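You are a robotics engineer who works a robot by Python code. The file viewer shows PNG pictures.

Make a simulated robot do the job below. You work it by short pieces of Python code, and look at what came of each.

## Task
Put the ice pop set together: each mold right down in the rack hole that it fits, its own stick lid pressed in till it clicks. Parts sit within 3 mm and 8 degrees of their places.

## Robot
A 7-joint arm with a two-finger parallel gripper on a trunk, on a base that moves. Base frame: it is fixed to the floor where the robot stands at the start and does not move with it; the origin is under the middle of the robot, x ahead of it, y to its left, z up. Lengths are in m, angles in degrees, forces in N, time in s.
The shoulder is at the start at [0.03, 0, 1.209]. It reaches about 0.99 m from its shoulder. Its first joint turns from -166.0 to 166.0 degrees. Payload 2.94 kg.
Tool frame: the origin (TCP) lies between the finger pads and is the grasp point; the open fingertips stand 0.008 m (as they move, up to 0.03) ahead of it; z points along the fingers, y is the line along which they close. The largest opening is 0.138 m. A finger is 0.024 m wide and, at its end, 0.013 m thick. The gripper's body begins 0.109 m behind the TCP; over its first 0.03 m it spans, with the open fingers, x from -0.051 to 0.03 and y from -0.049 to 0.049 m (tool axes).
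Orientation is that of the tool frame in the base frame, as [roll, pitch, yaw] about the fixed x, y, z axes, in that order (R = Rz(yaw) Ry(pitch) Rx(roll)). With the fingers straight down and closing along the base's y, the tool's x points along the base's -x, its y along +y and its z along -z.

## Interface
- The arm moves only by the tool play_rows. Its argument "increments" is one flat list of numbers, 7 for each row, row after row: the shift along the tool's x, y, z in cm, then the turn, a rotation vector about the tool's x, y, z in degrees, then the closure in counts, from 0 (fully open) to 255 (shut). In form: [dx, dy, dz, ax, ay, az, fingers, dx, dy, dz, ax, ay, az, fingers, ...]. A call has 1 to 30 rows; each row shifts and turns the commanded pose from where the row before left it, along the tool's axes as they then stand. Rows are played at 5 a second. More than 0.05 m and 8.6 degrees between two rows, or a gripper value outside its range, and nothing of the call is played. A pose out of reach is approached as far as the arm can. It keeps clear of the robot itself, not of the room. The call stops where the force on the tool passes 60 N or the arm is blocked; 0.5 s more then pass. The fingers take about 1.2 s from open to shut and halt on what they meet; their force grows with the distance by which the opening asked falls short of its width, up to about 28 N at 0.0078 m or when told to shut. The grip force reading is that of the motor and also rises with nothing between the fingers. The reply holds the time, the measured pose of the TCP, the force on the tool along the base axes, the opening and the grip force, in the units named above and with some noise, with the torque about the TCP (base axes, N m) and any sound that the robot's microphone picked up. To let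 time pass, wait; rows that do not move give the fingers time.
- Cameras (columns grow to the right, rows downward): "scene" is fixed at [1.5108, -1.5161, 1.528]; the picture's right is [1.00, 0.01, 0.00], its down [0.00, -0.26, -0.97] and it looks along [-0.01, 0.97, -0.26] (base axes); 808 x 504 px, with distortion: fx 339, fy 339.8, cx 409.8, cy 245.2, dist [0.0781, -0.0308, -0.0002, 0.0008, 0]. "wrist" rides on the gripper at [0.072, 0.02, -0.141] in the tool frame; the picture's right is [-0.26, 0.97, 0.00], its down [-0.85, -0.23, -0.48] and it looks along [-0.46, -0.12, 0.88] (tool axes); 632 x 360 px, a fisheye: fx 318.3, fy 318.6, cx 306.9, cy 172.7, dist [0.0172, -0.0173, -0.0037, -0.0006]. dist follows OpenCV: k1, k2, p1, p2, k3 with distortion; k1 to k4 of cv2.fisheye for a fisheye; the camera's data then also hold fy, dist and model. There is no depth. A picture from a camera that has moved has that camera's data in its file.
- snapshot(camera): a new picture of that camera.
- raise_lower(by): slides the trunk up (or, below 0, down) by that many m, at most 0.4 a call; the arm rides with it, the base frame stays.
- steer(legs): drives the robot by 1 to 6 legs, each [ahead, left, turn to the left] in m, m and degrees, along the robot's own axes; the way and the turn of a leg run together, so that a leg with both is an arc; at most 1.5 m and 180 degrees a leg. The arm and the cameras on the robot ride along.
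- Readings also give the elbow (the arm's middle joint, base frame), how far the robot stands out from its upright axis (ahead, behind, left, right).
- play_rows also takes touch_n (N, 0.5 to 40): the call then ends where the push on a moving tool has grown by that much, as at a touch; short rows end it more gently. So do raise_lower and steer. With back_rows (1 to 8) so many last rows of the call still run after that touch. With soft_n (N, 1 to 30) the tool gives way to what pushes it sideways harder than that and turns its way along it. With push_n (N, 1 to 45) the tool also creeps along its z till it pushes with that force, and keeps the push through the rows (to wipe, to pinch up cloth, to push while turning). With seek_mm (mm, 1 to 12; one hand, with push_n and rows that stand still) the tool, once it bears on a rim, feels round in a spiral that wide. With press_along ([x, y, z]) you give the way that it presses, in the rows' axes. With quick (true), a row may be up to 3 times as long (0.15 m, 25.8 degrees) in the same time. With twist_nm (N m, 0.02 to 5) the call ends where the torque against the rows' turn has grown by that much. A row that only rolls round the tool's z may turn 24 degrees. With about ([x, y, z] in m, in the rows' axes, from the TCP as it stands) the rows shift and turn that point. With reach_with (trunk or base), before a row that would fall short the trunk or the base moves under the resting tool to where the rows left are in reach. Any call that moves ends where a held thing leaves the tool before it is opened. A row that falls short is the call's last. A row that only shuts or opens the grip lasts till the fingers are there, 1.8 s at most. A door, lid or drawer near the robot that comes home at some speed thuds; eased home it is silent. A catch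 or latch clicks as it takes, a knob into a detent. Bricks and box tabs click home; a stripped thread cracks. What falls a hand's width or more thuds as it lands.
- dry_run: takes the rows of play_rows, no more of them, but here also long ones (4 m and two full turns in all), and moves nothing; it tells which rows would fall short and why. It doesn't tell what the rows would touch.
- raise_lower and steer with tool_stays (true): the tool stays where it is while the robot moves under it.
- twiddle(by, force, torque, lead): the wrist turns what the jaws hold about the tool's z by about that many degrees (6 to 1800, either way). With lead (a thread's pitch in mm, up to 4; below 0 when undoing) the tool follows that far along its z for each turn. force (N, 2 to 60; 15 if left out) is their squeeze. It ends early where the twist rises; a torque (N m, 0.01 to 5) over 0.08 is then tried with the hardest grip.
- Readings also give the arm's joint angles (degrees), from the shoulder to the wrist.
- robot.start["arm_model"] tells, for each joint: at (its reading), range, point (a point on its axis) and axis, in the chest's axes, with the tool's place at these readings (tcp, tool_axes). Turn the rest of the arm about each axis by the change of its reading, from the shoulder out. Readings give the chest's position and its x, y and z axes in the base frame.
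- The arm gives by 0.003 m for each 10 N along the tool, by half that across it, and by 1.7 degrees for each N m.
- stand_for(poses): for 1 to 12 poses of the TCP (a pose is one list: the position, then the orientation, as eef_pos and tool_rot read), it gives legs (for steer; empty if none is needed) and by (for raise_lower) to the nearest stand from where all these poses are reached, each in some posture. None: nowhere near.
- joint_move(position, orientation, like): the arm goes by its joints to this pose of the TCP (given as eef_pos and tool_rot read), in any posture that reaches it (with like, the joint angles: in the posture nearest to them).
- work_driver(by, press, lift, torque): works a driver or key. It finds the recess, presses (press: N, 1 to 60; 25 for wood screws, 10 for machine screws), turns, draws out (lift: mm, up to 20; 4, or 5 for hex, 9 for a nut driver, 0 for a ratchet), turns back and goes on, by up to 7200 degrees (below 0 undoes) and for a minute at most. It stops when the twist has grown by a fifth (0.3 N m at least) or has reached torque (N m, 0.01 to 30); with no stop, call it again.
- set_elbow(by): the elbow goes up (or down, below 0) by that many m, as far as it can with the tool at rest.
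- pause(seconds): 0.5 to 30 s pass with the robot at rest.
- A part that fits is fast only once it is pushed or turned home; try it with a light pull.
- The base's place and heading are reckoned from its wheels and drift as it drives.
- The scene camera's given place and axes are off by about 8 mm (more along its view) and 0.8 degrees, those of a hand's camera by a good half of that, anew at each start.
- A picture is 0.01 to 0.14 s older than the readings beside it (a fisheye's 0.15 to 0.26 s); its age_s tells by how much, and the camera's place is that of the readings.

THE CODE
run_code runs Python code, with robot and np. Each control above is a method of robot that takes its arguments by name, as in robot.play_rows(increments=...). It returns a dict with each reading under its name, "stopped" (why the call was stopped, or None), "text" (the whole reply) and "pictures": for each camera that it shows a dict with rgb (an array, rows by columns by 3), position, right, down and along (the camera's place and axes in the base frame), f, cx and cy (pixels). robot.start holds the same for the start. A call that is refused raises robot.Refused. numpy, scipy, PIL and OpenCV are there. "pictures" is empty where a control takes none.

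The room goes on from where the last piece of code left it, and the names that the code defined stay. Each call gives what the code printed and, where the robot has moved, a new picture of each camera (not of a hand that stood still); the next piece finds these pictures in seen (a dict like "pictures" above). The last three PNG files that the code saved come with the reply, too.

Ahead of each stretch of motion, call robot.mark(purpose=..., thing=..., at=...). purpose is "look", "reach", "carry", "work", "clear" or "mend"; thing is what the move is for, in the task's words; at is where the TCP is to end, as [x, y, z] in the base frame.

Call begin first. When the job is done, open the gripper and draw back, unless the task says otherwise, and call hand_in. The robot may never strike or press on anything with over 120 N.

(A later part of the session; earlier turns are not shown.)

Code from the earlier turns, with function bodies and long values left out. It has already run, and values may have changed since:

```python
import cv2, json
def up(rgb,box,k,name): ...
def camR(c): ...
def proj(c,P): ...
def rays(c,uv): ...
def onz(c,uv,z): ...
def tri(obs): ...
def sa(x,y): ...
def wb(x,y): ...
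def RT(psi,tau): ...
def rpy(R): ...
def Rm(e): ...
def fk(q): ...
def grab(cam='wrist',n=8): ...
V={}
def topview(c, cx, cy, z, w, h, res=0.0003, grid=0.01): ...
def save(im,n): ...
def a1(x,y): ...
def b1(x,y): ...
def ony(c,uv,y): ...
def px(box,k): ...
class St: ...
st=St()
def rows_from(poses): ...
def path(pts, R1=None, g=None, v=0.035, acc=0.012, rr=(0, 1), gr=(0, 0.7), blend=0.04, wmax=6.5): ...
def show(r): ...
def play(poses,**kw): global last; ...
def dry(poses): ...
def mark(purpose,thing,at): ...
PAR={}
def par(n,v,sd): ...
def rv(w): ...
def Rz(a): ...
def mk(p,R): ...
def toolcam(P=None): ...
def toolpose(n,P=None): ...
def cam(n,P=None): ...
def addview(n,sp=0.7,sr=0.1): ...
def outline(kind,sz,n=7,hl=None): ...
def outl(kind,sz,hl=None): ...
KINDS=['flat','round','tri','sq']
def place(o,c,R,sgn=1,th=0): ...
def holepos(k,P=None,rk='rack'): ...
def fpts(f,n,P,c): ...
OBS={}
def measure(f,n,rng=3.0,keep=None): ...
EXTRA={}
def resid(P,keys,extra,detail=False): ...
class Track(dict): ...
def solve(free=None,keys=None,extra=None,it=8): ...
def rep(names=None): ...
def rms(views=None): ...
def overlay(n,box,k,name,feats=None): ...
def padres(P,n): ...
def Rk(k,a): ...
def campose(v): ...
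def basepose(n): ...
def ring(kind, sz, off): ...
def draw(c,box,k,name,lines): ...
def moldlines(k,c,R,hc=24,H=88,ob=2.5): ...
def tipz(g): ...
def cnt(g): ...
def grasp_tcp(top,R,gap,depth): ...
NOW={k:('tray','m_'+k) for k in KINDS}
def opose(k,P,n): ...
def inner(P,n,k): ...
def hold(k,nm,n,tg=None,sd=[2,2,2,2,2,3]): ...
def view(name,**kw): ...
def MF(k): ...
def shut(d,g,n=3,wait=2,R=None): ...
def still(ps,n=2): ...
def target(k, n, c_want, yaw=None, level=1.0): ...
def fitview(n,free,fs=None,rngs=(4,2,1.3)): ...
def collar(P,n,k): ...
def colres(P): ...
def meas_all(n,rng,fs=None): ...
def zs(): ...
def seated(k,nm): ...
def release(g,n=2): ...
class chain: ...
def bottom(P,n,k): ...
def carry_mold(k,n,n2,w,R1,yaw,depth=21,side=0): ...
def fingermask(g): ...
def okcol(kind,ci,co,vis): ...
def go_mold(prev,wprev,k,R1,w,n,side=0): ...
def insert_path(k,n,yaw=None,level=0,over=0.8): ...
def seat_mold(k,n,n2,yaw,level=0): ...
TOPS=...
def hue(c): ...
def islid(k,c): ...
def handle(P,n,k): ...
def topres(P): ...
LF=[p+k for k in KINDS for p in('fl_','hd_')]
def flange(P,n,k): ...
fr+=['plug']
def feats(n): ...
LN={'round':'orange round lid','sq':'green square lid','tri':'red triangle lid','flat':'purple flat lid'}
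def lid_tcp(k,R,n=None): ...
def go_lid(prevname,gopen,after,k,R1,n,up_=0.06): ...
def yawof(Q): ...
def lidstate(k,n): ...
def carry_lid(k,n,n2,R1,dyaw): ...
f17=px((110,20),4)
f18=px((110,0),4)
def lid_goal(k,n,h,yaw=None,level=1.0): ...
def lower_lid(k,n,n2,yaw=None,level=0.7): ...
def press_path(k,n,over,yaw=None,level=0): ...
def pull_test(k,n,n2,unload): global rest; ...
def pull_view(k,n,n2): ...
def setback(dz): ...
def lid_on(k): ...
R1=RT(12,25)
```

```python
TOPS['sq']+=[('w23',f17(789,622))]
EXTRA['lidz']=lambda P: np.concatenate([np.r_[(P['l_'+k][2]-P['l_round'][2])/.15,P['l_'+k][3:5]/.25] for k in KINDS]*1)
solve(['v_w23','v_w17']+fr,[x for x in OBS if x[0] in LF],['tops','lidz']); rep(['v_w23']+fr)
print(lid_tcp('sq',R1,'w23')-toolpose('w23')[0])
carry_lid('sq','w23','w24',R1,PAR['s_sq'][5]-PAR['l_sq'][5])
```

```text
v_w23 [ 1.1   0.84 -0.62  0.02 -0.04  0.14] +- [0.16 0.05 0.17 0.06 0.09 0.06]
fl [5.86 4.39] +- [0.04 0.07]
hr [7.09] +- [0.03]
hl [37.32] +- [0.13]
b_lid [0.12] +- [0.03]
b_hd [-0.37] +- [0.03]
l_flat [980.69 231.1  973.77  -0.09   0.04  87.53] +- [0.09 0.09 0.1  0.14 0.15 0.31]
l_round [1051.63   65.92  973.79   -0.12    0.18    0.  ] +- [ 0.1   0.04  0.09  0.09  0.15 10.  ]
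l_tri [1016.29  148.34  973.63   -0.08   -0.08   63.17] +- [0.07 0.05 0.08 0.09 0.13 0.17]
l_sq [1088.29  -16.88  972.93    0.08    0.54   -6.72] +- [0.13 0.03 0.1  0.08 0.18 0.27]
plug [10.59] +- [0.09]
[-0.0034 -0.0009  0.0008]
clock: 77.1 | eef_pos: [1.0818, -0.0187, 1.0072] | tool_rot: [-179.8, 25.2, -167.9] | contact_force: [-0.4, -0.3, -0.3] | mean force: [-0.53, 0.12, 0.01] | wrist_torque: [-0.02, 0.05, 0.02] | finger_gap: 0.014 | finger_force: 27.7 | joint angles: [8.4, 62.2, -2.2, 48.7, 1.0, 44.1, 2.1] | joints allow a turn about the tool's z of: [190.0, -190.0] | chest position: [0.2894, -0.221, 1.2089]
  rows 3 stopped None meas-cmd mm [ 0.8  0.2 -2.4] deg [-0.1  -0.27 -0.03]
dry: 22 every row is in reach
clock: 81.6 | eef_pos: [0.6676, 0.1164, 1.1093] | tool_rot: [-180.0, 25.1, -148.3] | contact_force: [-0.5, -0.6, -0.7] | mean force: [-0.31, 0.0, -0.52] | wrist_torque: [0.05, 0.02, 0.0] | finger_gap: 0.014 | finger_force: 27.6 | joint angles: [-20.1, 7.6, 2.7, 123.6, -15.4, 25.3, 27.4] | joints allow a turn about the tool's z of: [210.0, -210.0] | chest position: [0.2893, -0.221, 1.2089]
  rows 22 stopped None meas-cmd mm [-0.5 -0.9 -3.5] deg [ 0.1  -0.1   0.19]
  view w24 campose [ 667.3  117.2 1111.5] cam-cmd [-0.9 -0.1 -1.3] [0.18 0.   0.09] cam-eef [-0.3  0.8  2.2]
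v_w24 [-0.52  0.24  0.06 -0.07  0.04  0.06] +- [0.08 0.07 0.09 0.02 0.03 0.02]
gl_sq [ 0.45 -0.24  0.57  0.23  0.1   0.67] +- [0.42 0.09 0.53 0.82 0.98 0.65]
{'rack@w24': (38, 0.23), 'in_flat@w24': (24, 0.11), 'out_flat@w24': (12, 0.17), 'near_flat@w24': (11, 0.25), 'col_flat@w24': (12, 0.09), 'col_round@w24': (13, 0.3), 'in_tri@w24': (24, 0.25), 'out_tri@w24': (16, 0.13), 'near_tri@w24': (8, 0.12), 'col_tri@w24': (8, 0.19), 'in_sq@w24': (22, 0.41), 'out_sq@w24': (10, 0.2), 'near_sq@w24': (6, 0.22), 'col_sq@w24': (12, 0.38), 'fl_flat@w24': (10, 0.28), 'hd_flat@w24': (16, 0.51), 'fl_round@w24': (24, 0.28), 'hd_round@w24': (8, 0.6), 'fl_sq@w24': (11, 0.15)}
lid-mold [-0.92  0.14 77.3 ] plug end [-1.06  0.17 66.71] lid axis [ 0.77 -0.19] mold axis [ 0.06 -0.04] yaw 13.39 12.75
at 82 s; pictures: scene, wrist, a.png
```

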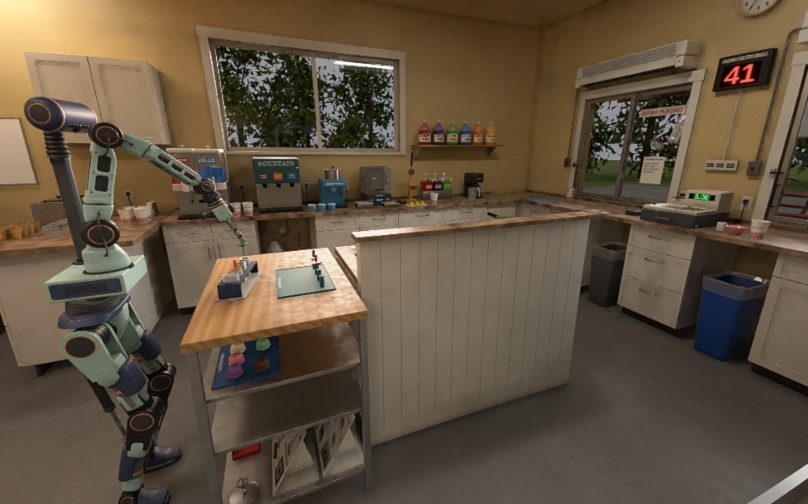

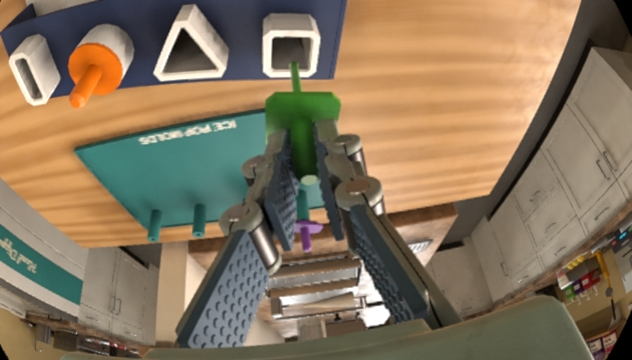

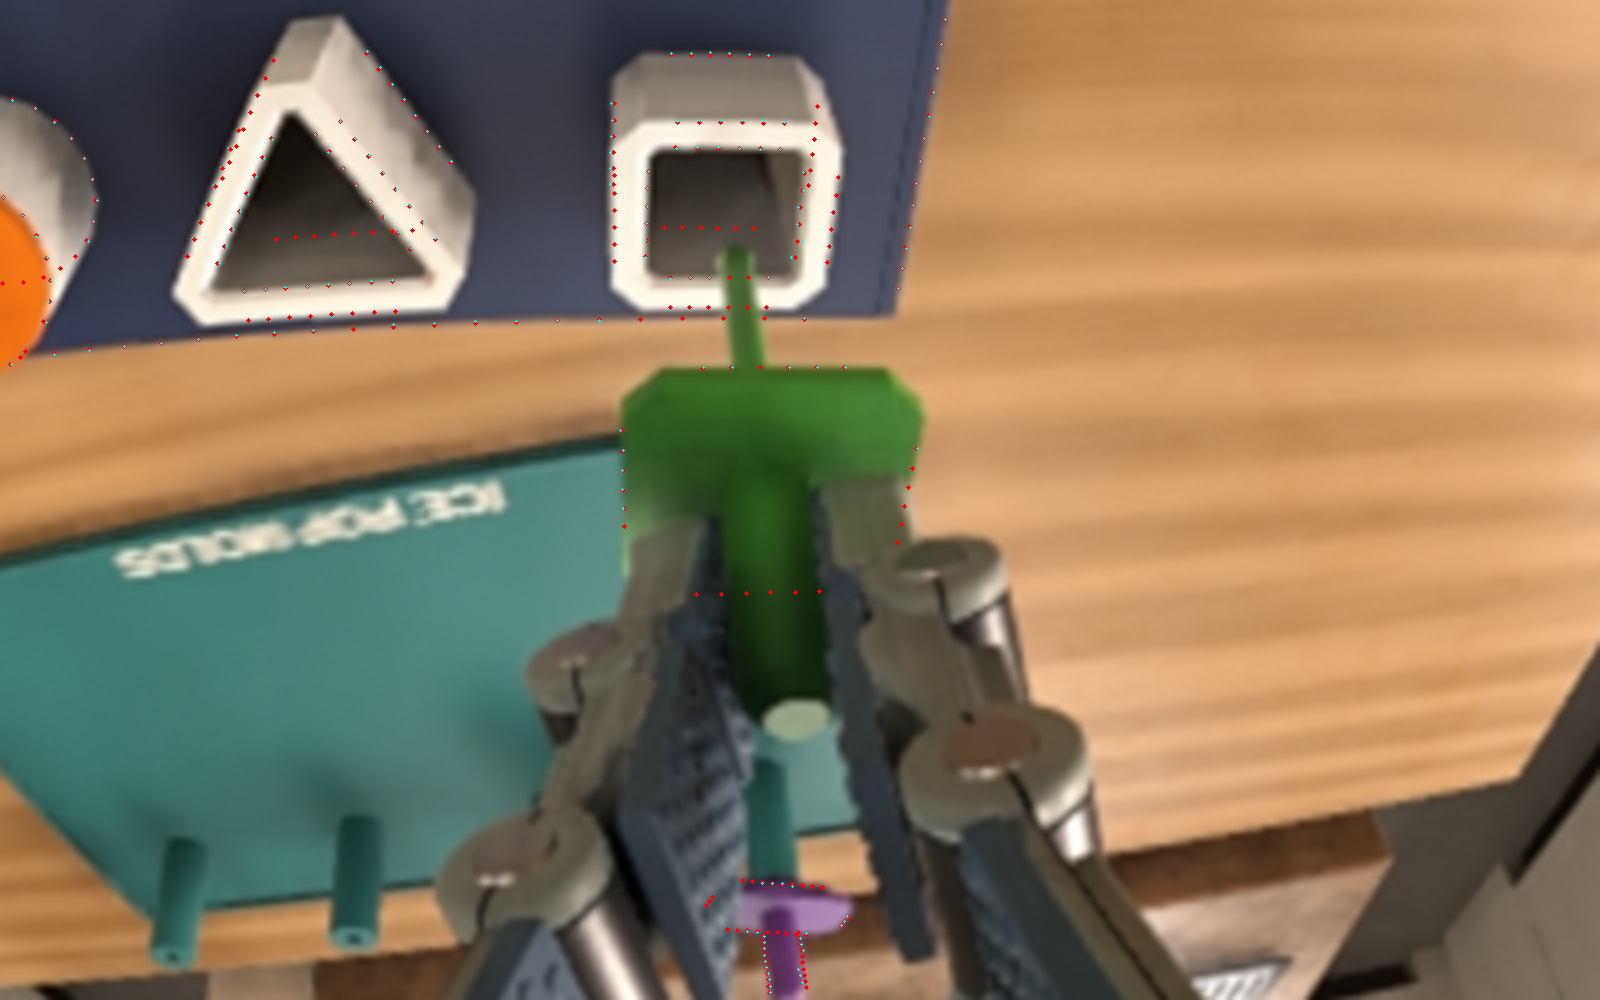

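```python
TOPS['sq']+=[('w24',f18(797,720))]
solve(); rep(['he','gl_sq','s_sq','e_round','el_round','rack']); lidstate('sq','w24')
lower_lid('sq','w24','w25',yaw=PAR['s_sq'][5],level=0.5)
```

```text
he [-3.73 -1.04  5.19  0.05 -0.08 -0.1 ] +- [0.2  0.11 0.33 0.03 0.03 0.03]
gl_sq [ 0.12 -0.12  0.51  0.03  0.77  0.78] +- [0.44 0.1  0.57 0.35 0.91 0.59]
s_sq [672.47 119.64 999.49  -0.12   0.05  12.71] +- [0.24 0.18 0.32 0.09 0.09 0.16]
e_round [707.05 -32.15 999.73  -0.01   0.16  12.75] +- [0.43 0.35 0.72 0.46 0.47 2.  ]
el_round [ 706.32  -31.84 1004.99   -0.06    0.61   12.75] +- [0.47 0.33 0.65 0.32 0.39 3.  ]
rack [698.06   6.03 969.34  12.79] +- [0.23 0.13 0.32 0.04]
lid-mold [-0.92  0.38 76.86] plug end [-1.17  0.34 66.35] lid axis [1.34 0.23] mold axis [0.05 0.12] yaw 13.53 12.71
  shift mm [  0.5  -0.4 -61.9] turn [ 0.11 -0.67 -0.82]
clock: 83.5 | eef_pos: [0.6672, 0.1144, 1.0479] | tool_rot: [-179.6, 25.4, -149.2] | contact_force: [0.2, 0.0, 0.3] | mean force: [0.22, 0.04, -0.22] | wrist_torque: [-0.03, 0.0, -0.01] | finger_gap: 0.014 | finger_force: 28.1 | joint angles: [-25.3, 14.5, -2.5, 127.4, -25.3, 14.9, 39.0] | joints allow a turn about the tool's z of: [220.0, -250.0] | chest position: [0.2893, -0.221, 1.2089]
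  rows 9 stopped None meas-cmd mm [-1.  -2.5 -2.4] deg [-0.25  0.12 -0.11]
  view w25 campose [ 668.4  116.3 1050.5] cam-cmd [ 0.2 -0.6  0.3] [-0.06  0.22  0.07] cam-eef [1.2 1.9 2.6]
v_w25 [-0.73 -0.26 -0.25 -0.05 -0.13  0.06] +- [0.05 0.05 0.07 0.02 0.03 0.02]
{'rack@w25': (46, 0.2), 'in_flat@w25': (8, 0.12), 'out_flat@w25': (3, 0.33), 'near_flat@w25': (5, 0.13), 'col_flat@w25': (8, 0.07), 'col_round@w25': (11, 0.21), 'in_tri@w25': (24, 0.16), 'out_tri@w25': (16, 0.22), 'near_tri@w25': (8, 0.12), 'col_tri@w25': (8, 0.09), 'in_sq@w25': (3, 0.25), 'out_sq@w25': (1, 0.08), 'col_sq@w25': (12, 0.26), 'fl_flat@w25': (8, 0.23), 'hd_flat@w25': (18, 0.49), 'fl_round@w25': (25, 0.56), 'hd_round@w25': (13, 0.52), 'fl_sq@w25': (9, 0.21)}
lid-mold [ 0.38 -0.83 15.3 ] plug end [ 0.27 -0.88  4.79] lid axis [0.62 0.25] mold axis [0.05 0.12] yaw 12.9 12.71
at 84 s; pictures: scene, wrist, a.png
```

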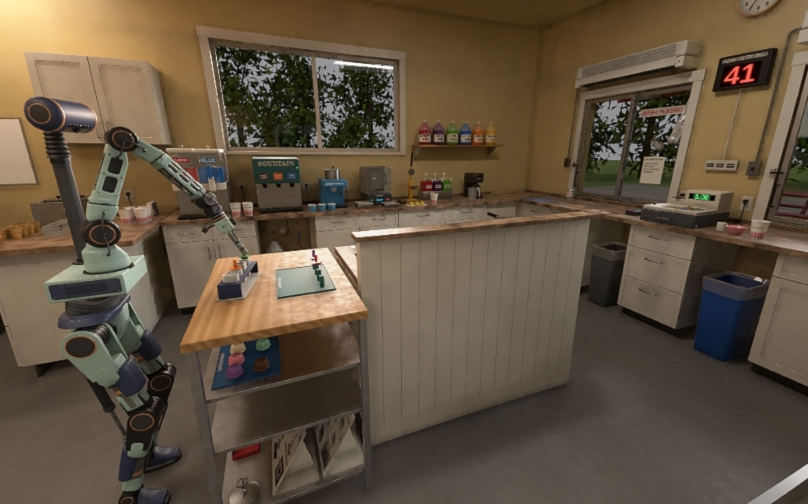

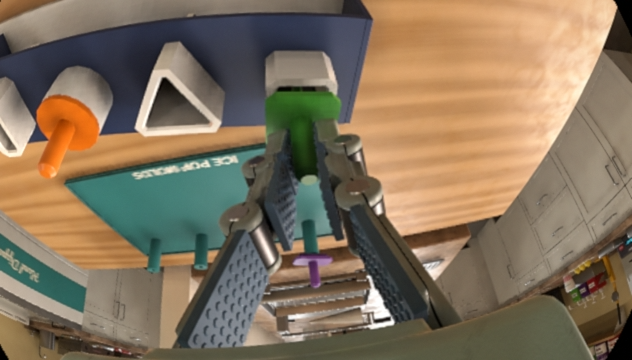

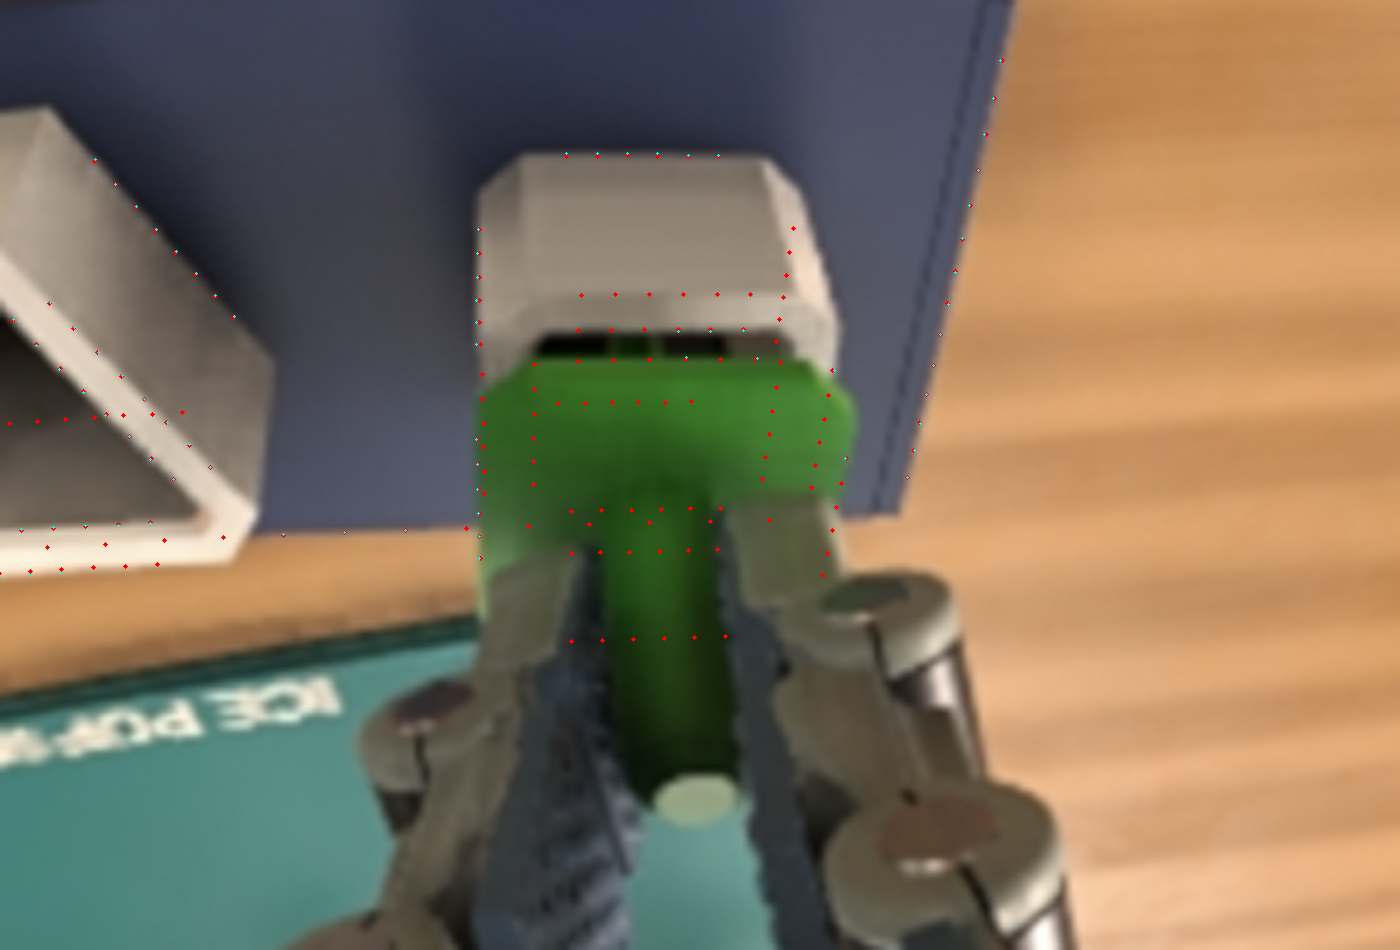

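```python
def press_path(k,n,over,yaw=None,level=0):
    g,gR=lid_goal(k,n,4.0,yaw,level); fw=np.r_[st.R[:2,2],0]; fw/=np.linalg.norm(fw)
    z0=st.p[2]; m=int(np.ceil((z0-g[2]+over/1000)/0.002)); zz=np.r_[z0-0.0005,np.linspace(z0,g[2]-over/1000,m+1)[1:]]
    return [(np.r_[g[:2],z]+fw*0.07*max(0,g[2]-z),gR,st.g) for z in zz],g
def press_and_pull(k,n,n2,n3,over=4.0,yaw=None):
    ps,g=press_path(k,n,over,yaw); ps=still(ps)
    mark('work',LN[k],g); r=play(ps,touch_n=30)
    view(n2,sync=0); fitview(n2,[]); lidstate(k,n2); overlay(n2,(170,20,450,210),5,'b.png')
    if r.get('heard') and 'snap' in r['heard'] and not r['stopped']:
        play(still([(g+[0,0,0.001],st.R.copy(),st.g),(g+[0,0,0.005],st.R.copy(),st.g)],2)); pull_view(k,n2,n3)
press_and_pull('sq','w25','w26','w27')
```

```text
shift mm [ -0.4   0.8 -11.3] turn [0. 0. 0.]
clock: 85.9 | eef_pos: [0.6681, 0.115, 1.0379] | tool_rot: [-179.8, 25.5, -149.0] | contact_force: [-2.2, -1.8, 10.1] | mean force: [-2.57, -1.21, 9.51] | wrist_torque: [-0.02, 0.06, 0.03] | finger_gap: 0.014 | finger_force: 27.6 | joint angles: [-26.8, 16.2, -4.1, 127.7, -26.8, 12.9, 40.8] | joints allow a turn about the tool's z of: [220.0, -250.0] | chest position: [0.2889, -0.2218, 1.2083] | heard: snap
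  rows 11 stopped None meas-cmd mm [-0.  -2.7  2.9] deg [-0.03  0.07  0.16]
  view w26 campose [ 668.7  117.5 1040.1] cam-cmd [ 0.6 -0.2  5.1] [ 0.03 -0.    0.04] cam-eef [0.6 2.5 2.2]
v_w26 [-1.35 -0.51 -0.9  -0.04 -0.01  0.1 ] +- [0.05 0.04 0.06 0.02 0.03 0.02]
{'rack@w26': (46, 0.17), 'in_flat@w26': (4, 0.11), 'out_flat@w26': (3, 0.22), 'col_flat@w26': (8, 0.07), 'col_round@w26': (11, 0.25), 'in_tri@w26': (24, 0.15), 'out_tri@w26': (16, 0.22), 'near_tri@w26': (8, 0.13), 'col_tri@w26': (8, 0.11), 'col_sq@w26': (11, 0.18), 'fl_flat@w26': (8, 0.44), 'hd_flat@w26': (18, 0.63), 'fl_round@w26': (24, 0.61), 'hd_round@w26': (14, 0.22), 'fl_sq@w26': (12, 0.36)}
lid-mold [0.05 0.18 4.24] plug end [-0.06  0.15 -6.27] lid axis [0.58 0.16] mold axis [0.05 0.12] yaw 12.93 12.71
clock: 86.8 | eef_pos: [0.6686, 0.1157, 1.0419] | tool_rot: [-179.6, 25.7, -149.1] | contact_force: [-0.5, 0.4, -1.4] | mean force: [-0.5, -0.49, -0.38] | wrist_torque: [0.0, 0.03, -0.01] | finger_gap: 0.014 | finger_force: 28.0 | joint angles: [-27.2, 15.5, -4.4, 127.8, -27.0, 13.5, 41.1] | joints allow a turn about the tool's z of: [220.0, -250.0] | chest position: [0.288, -0.2223, 1.2086]
  rows 4 stopped None meas-cmd mm [ 0.7 -1.8 -2.1] deg [-0.08 -0.2  -0.03]
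  view w27 campose [ 668.4  116.9 1045. ] cam-cmd [ 0.5 -0.6  0.9] [-0.09 -0.14  0.08] cam-eef [-0.2  1.2  3.1]
v_w27 [-0.85  0.05 -1.5   0.09  0.15 -0.02] +- [0.05 0.05 0.07 0.02 0.03 0.02]
p_sqw27 [ 672.56  119.69 1003.67   -0.21    0.02   12.72] +- [0.93 0.32 1.5  0.47 0.5  0.55]
{'rack@w27': (47, 0.23), 'in_flat@w27': (6, 0.13), 'out_flat@w27': (3, 0.36), 'near_flat@w27': (2, 0.15), 'col_flat@w27': (8, 0.09), 'col_round@w27': (13, 0.19), 'in_tri@w27': (24, 0.15), 'out_tri@w27': (16, 0.17), 'near_tri@w27': (8, 0.12), 'col_tri@w27': (7, 0.07), 'col_sq@w27': (11, 0.08), 'fl_flat@w27': (9, 0.34), 'hd_flat@w27': (19, 0.46), 'fl_round@w27': (25, 0.66), 'hd_round@w27': (13, 0.26), 'fl_sq@w27': (12, 0.32)}
lid-mold [0.14 0.07 4.35] plug end [ 0.03  0.05 -6.16] lid axis [0.61 0.15] mold axis [0.02 0.21] yaw 12.85 12.72
lid rose [ 0.19 -0.06  4.28] mold rose [0.1  0.04 4.18]
at 87 s; pictures: scene, wrist, b.png, a.png
```

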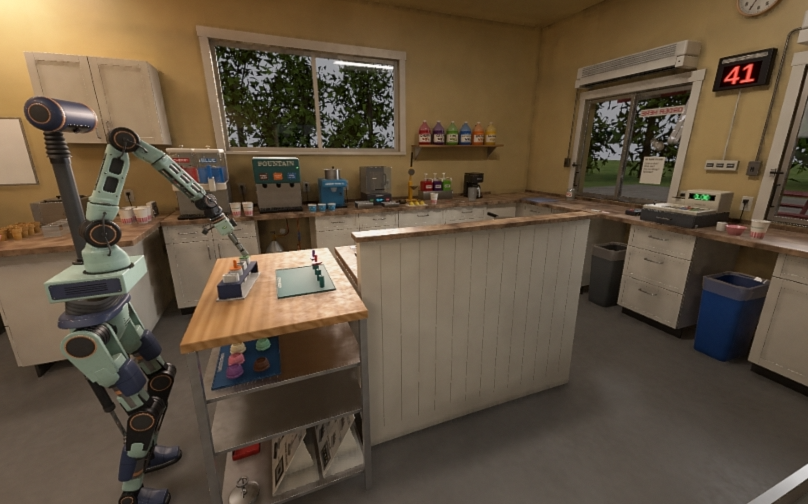

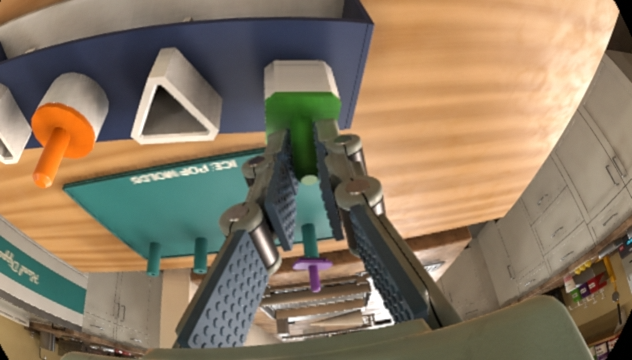

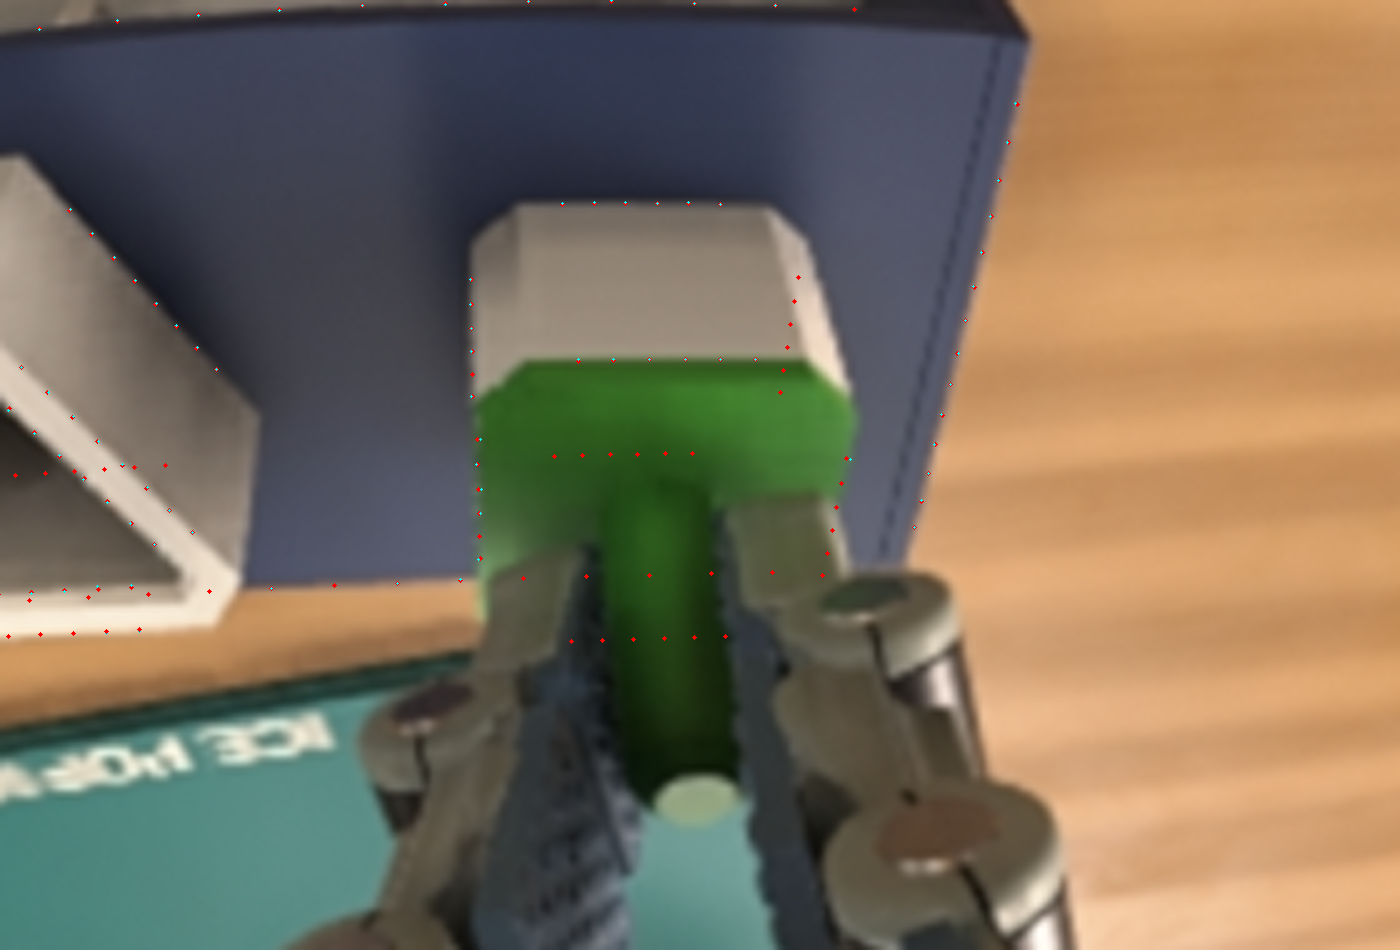

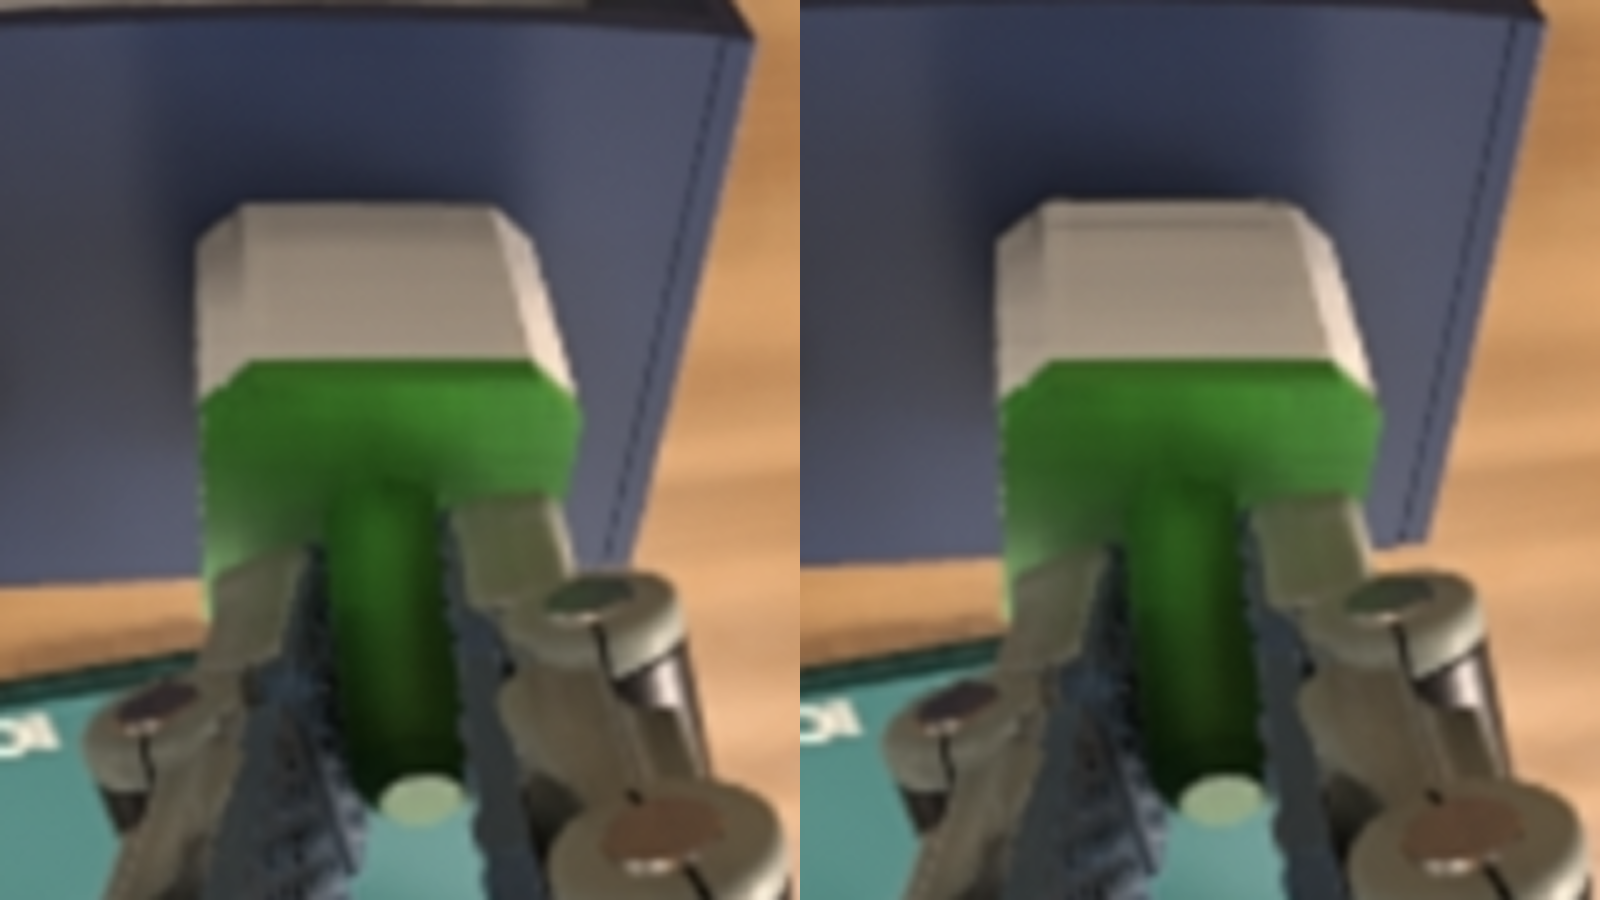

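```python
setback(5.2)
R1=RT(52,25)
go_lid(LN['sq'],34,lambda: lid_on('sq'),'tri',R1,'w28')
```

```text
clock: 87.6 | eef_pos: [0.6672, 0.1174, 1.0379] | tool_rot: [-179.7, 25.8, -149.1] | contact_force: [-0.9, -1.1, 2.5] | wrist_torque: [0.01, 0.06, 0.04] | finger_gap: 0.014 | finger_force: 27.8 | joint angles: [-27.9, 16.1, -5.1, 128.0, -27.6, 12.7, 42.0] | joints allow a turn about the tool's z of: [220.0, -250.0] | chest position: [0.288, -0.2226, 1.2087]
  rows 3 stopped None meas-cmd mm [-0.7 -0.1 -0.9] deg [ 0.05 -0.24  0.01]
dry: 19 every row is in reach
clock: 88.4 | eef_pos: [0.6675, 0.1168, 1.0359] | tool_rot: [-179.7, 25.8, -149.1] | contact_force: [0.1, -0.7, 0.3] | mean force: [-0.06, -0.2, 0.47] | wrist_torque: [0.01, 0.01, 0.01] | finger_gap: 0.0345 | finger_force: 0.0 | joint angles: [-28.1, 16.2, -5.3, 128.1, -27.8, 12.5, 42.1] | joints allow a turn about the tool's z of: [220.0, -250.0] | chest position: [0.2881, -0.2224, 1.2086]
  rows 1 stopped None meas-cmd mm [-0.4 -0.7 -2.9] deg [ 0.05 -0.24  0.01]
clock: 92.1 | eef_pos: [1.0134, 0.1439, 1.0087] | tool_rot: [-179.8, 25.2, -128.0] | contact_force: [-0.2, -0.1, -0.1] | mean force: [-0.03, -0.15, -0.29] | wrist_torque: [-0.02, -0.04, -0.02] | finger_gap: 0.0345 | finger_force: 0.1 | joint angles: [7.9, 64.3, 17.9, 46.4, -4.6, 48.4, -29.0] | joints allow a turn about the tool's z of: [220.0, -160.0] | chest position: [0.2881, -0.2225, 1.2087]
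  rows 18 stopped None meas-cmd mm [ 0.7  0.  -0.6] deg [ 0.05 -0.27 -0.08]
  view w28 campose [1013.8  143.1 1010.4] cam-cmd [ 1.1 -0.7  1. ] [ 0.08 -0.13 -0.11] cam-eef [ 0.4 -0.8  1.7]
v_w28 [-0.47 -0.91 -0.08 -0.14  0.05  0.46] +- [0.14 0.13 0.21 0.08 0.09 0.07]
{'fl_flat@w28': (14, 0.49), 'fl_tri@w28': (17, 0.35), 'hd_tri@w28': (12, 0.24)}
v_w28 [-0.41 -0.81 -0.23 -0.14  0.03  0.41] +- [0.14 0.14 0.22 0.08 0.09 0.07]
fl [5.84 4.31] +- [0.03 0.04]
hr [7.13] +- [0.03]
hl [37.64] +- [0.12]
b_lid [0.15] +- [0.03]
b_hd [-0.39] +- [0.03]
l_flat [980.74 230.9  973.53   0.14  -0.44  87.55] +- [0.07 0.07 0.08 0.15 0.18 0.24]
l_round [1051.41   65.76  973.69   -0.13    0.1     0.  ] +- [ 0.11  0.04  0.11  0.1   0.18 10.  ]
l_tri [1016.24  148.21  973.4     0.07   -0.4    63.08] +- [0.06 0.05 0.07 0.1  0.14 0.15]
l_sq [1088.    -17.02  972.81    0.03    0.58   -6.77] +- [0.09 0.03 0.08 0.08 0.19 0.27]
plug [10.37] +- [0.06]
[-0.0007  0.0015 -0.0009] [ 0.0677  0.0989 -0.2977]
at 92 s; pictures: scene, wrist, a.png
```

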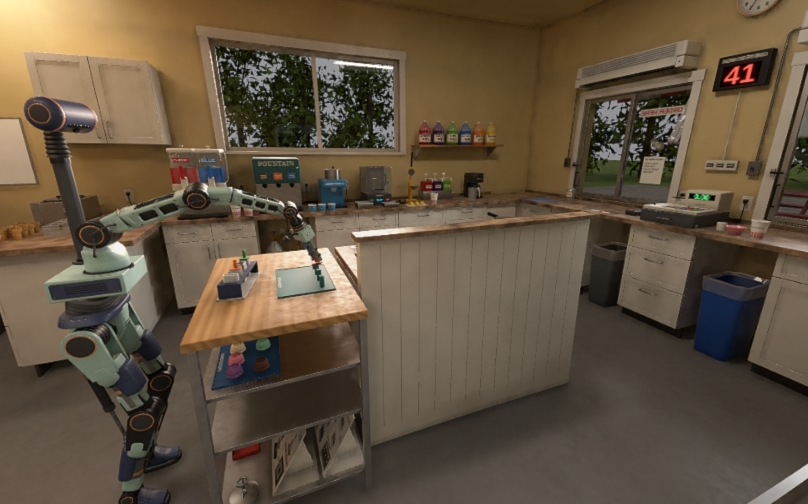

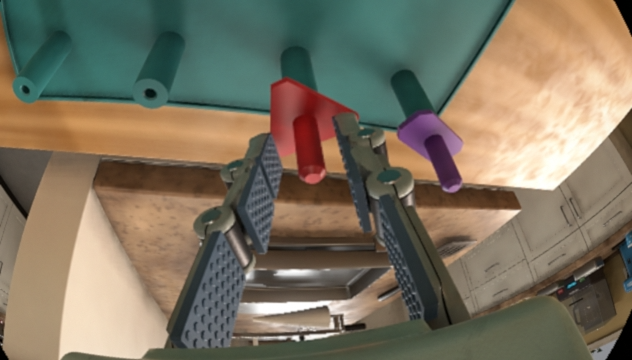

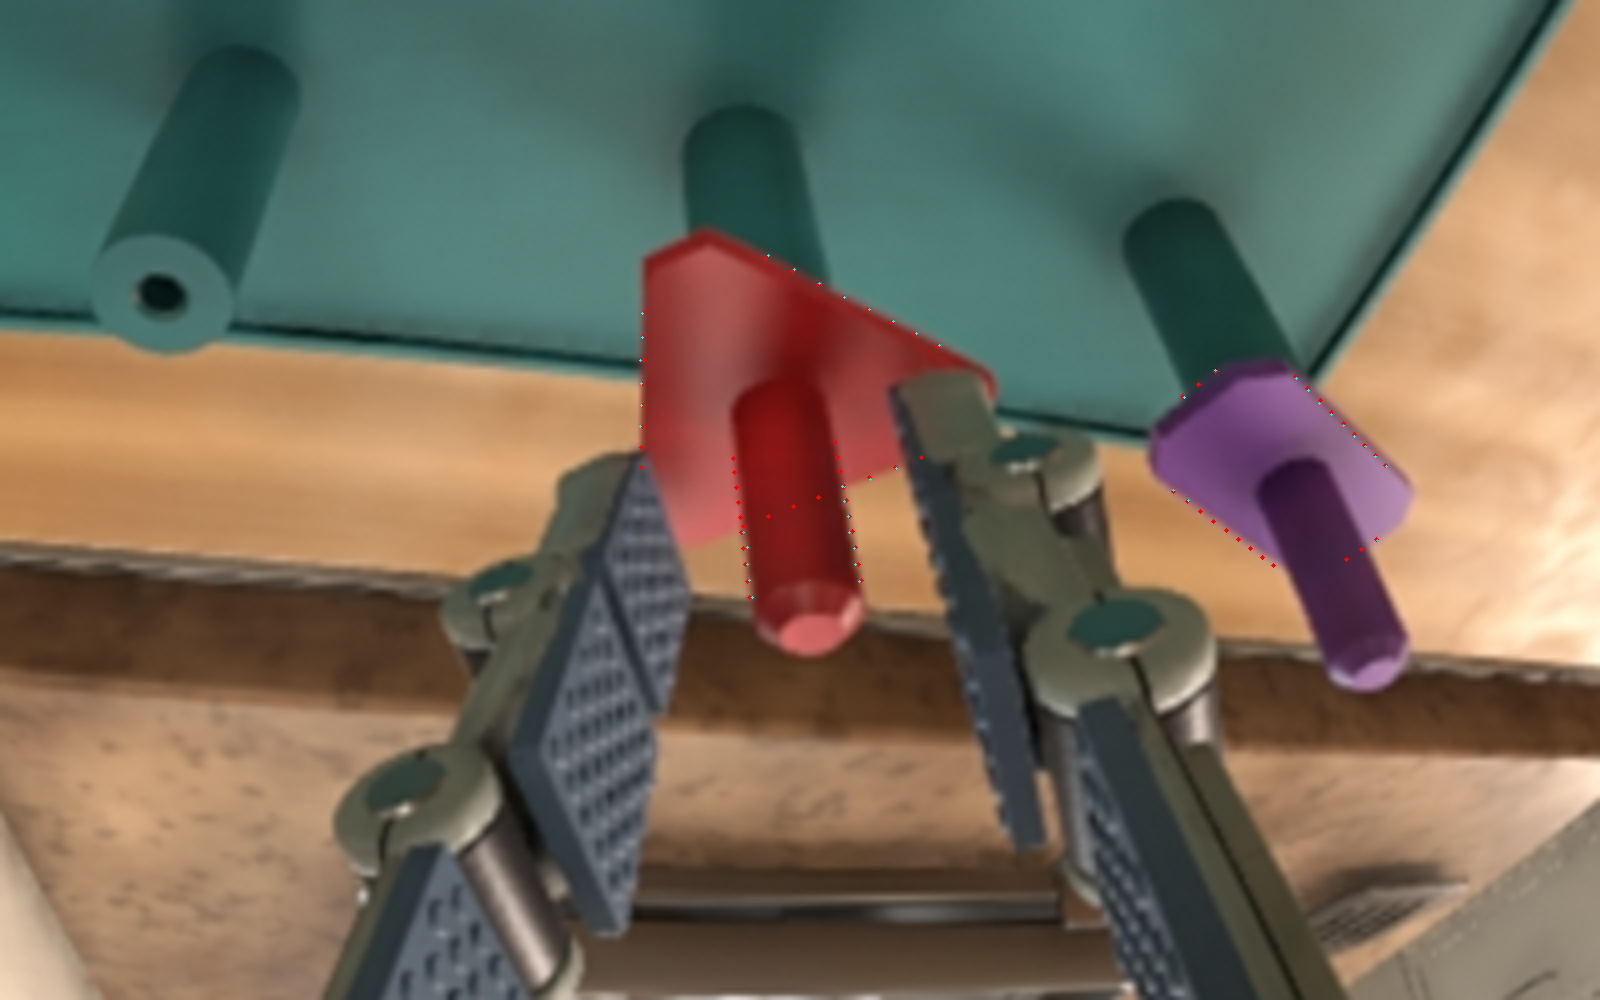

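```python
TOPS['tri']+=[('w28',f17(812,634))]; TOPS['flat']+=[('w28',f17(1376,675))]
for f in LF: measure(f,'w28',2.5)
solve(['v_w28']+fr,[x for x in OBS if x[0] in LF],['tops','lidz']); rep(['v_w28','l_tri','l_flat'])
print(lid_tcp('tri',R1,'w28')-toolpose('w28')[0])
carry_lid('tri','w28','w29',R1,PAR['s_tri'][5]-PAR['l_tri'][5])
```

```text
v_w28 [-0.37 -0.8  -0.36 -0.1   0.04  0.41] +- [0.15 0.14 0.22 0.08 0.09 0.07]
l_tri [1016.18  148.19  973.45    0.03   -0.25   63.11] +- [0.06 0.05 0.06 0.09 0.12 0.15]
l_flat [980.71 230.88 973.55   0.03  -0.31  87.47] +- [0.06 0.07 0.07 0.12 0.15 0.24]
[-0.0008  0.0015 -0.0007]
clock: 93.2 | eef_pos: [1.013, 0.143, 1.0076] | tool_rot: [-179.7, 25.2, -128.0] | contact_force: [-0.2, 0.0, 0.0] | mean force: [-0.14, -0.22, -0.14] | wrist_torque: [-0.04, 0.02, 0.01] | finger_gap: 0.0138 | finger_force: 27.7 | joint angles: [7.8, 64.0, 17.8, 46.9, -4.6, 48.0, -28.7] | joints allow a turn about the tool's z of: [220.0, -160.0] | chest position: [0.2881, -0.2224, 1.2087]
  rows 3 stopped None meas-cmd mm [ 0.5 -2.  -1.5] deg [-0.05 -0.27 -0.07]
dry: 19 every row is in reach
clock: 97.1 | eef_pos: [0.6828, 0.0425, 1.1109] | tool_rot: [-179.7, 24.9, -178.4] | contact_force: [-0.6, -0.1, -1.1] | mean force: [-0.25, 0.02, -0.56] | wrist_torque: [0.01, -0.01, -0.01] | finger_gap: 0.0138 | finger_force: 27.7 | joint angles: [-27.8, 5.9, -7.2, 125.6, -30.0, 33.7, 65.9] | joints allow a turn about the tool's z of: [110.0, -240.0] | chest position: [0.2881, -0.2224, 1.2087]
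  rows 19 stopped None meas-cmd mm [-1.3 -1.  -2.5] deg [-0.25  0.16 -0.13]
  view w29 campose [ 685.1   42.9 1112.8] cam-cmd [ 1.1 -0.6 -0.6] [-0.22  0.17 -0.14] cam-eef [2.3 0.4 1.9]
v_w29 [-2.04  0.63 -0.31 -0.08 -0.05  0.17] +- [0.08 0.07 0.09 0.03 0.04 0.02]
gl_tri [-0.15 -0.47 -0.26  0.24 -0.06  1.26] +- [0.47 0.35 0.83 0.8  0.99 0.46]
{'rack@w29': (33, 0.12), 'in_flat@w29': (24, 0.15), 'out_flat@w29': (12, 0.09), 'near_flat@w29': (9, 0.17), 'col_flat@w29': (12, 0.11), 'col_round@w29': (12, 0.2), 'in_tri@w29': (22, 0.26), 'out_tri@w29': (6, 0.38), 'near_tri@w29': (11, 0.28), 'col_tri@w29': (11, 0.15), 'col_sq@w29': (4, 0.05), 'fl_flat@w29': (13, 0.48), 'hd_flat@w29': (17, 0.45), 'fl_round@w29': (24, 0.31), 'hd_round@w29': (6, 0.95), 'fl_tri@w29': (13, 0.24), 'fl_sq@w29': (13, 0.41), 'hd_sq@w29': (3, 0.18)}
lid-mold [-1.47 -0.35 76.78] plug end [-1.41 -0.41 66.42] lid axis [-0.31  0.31] mold axis [0.21 0.13] yaw 13.72 12.77
at 97 s; pictures: scene, wrist, a.png
```

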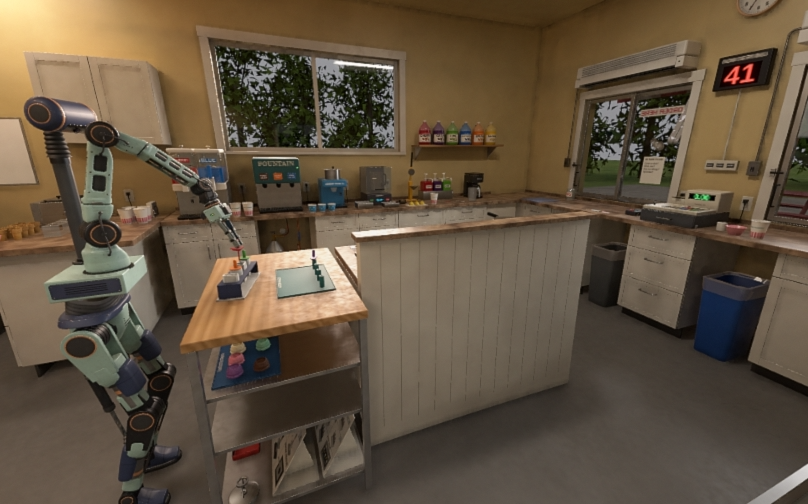

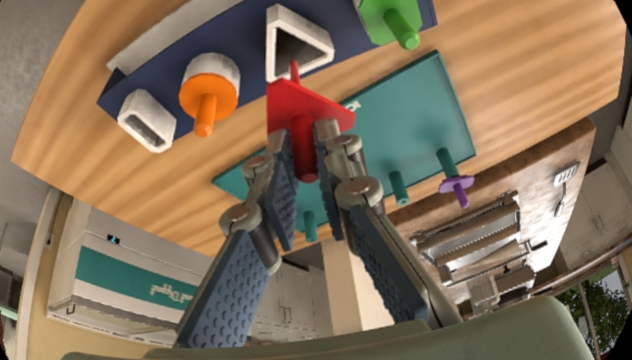

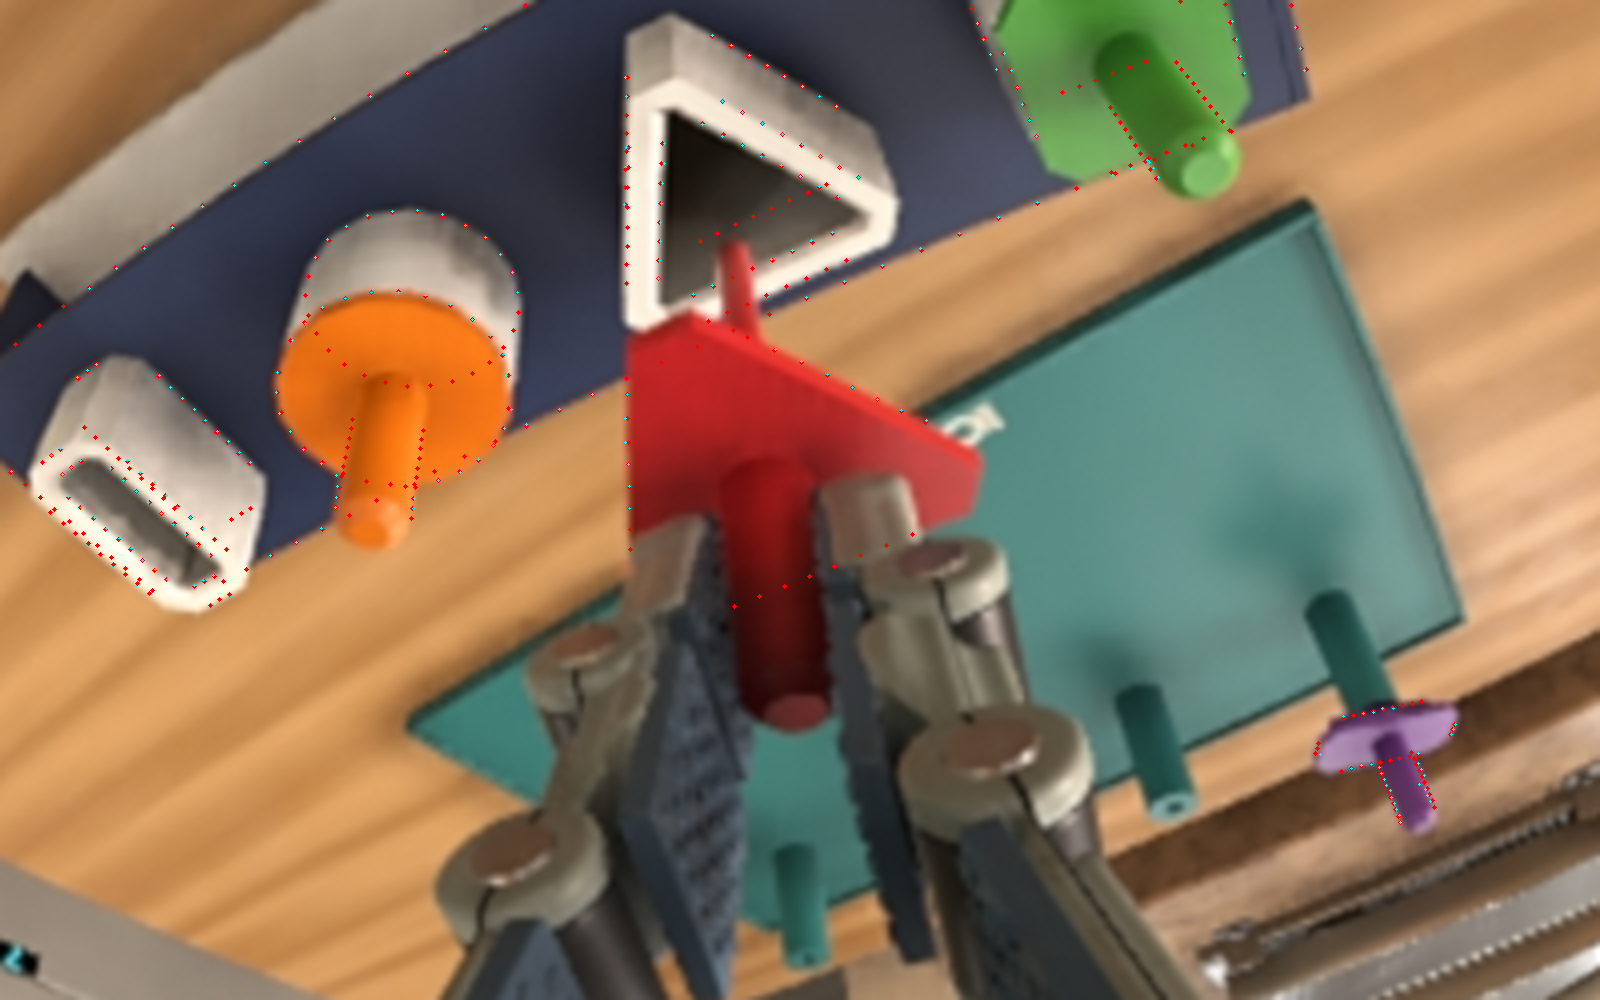

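```python
TOPS['tri']+=[('w29',f18(796,712))]
solve(['v_w29','gl_tri','s_tri'],[x for x in OBS if x[1] in('w18','w19','w24','w25','w29')],['tops']); rep(['gl_tri','s_tri']); lidstate('tri','w29')
lower_lid('tri','w29','w30',yaw=PAR['s_tri'][5],level=0.5)
```

```text
gl_tri [-0.73 -0.86  0.68 -0.34  0.6   1.13] +- [0.34 0.26 0.64 0.57 0.61 0.42]
s_tri [689.69  43.56 999.58  -0.16   0.27  12.8 ] +- [0.04 0.02 0.05 0.1  0.11 0.09]
lid-mold [-2.15 -0.15 77.75] plug end [-2.26 -0.18 67.38] lid axis [0.56 0.17] mold axis [0.27 0.16] yaw 13.59 12.8
  shift mm [  2.    0.2 -62.8] turn [ 0.08 -0.28 -0.79]
clock: 99.2 | eef_pos: [0.6868, 0.0428, 1.0491] | tool_rot: [179.9, 25.3, -179.0] | contact_force: [0.5, 0.4, -1.1] | mean force: [0.18, 0.01, -0.09] | wrist_torque: [0.02, -0.01, -0.01] | finger_gap: 0.0138 | finger_force: 27.8 | joint angles: [-30.1, 13.4, -10.2, 129.3, -39.6, 23.4, 77.9] | joints allow a turn about the tool's z of: [190.0, -270.0] | chest position: [0.2882, -0.2225, 1.2087]
  rows 9 stopped None meas-cmd mm [ 0.2 -0.5 -1.2] deg [ 0.15 -0.03  0.29]
  view w30 campose [ 686.1   43.6 1050.5] cam-cmd [-0.5  0.3  0.2] [ 0.26 -0.08  0.32] cam-eef [-0.7  0.8  1.4]
v_w30 [ 0.42  0.09 -0.23 -0.03 -0.09  0.08] +- [0.04 0.04 0.06 0.02 0.03 0.02]
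{'rack@w30': (38, 0.17), 'in_flat@w30': (24, 0.13), 'out_flat@w30': (12, 0.17), 'near_flat@w30': (10, 0.24), 'col_flat@w30': (12, 0.14), 'col_round@w30': (9, 0.21), 'in_tri@w30': (1, 0.06), 'col_tri@w30': (14, 0.31), 'col_sq@w30': (8, 0.14), 'fl_flat@w30': (9, 0.22), 'hd_flat@w30': (20, 0.52), 'fl_round@w30': (22, 0.37), 'hd_round@w30': (11, 0.42), 'fl_tri@w30': (7, 0.79), 'fl_sq@w30': (20, 0.33), 'hd_sq@w30': (9, 0.5)}
lid-mold [ 1.3   0.09 15.65] plug end [1.26 0.09 5.28] lid axis [0.21 0.01] mold axis [0.27 0.16] yaw 12.39 12.8
at 99 s; pictures: scene, wrist, a.png
```

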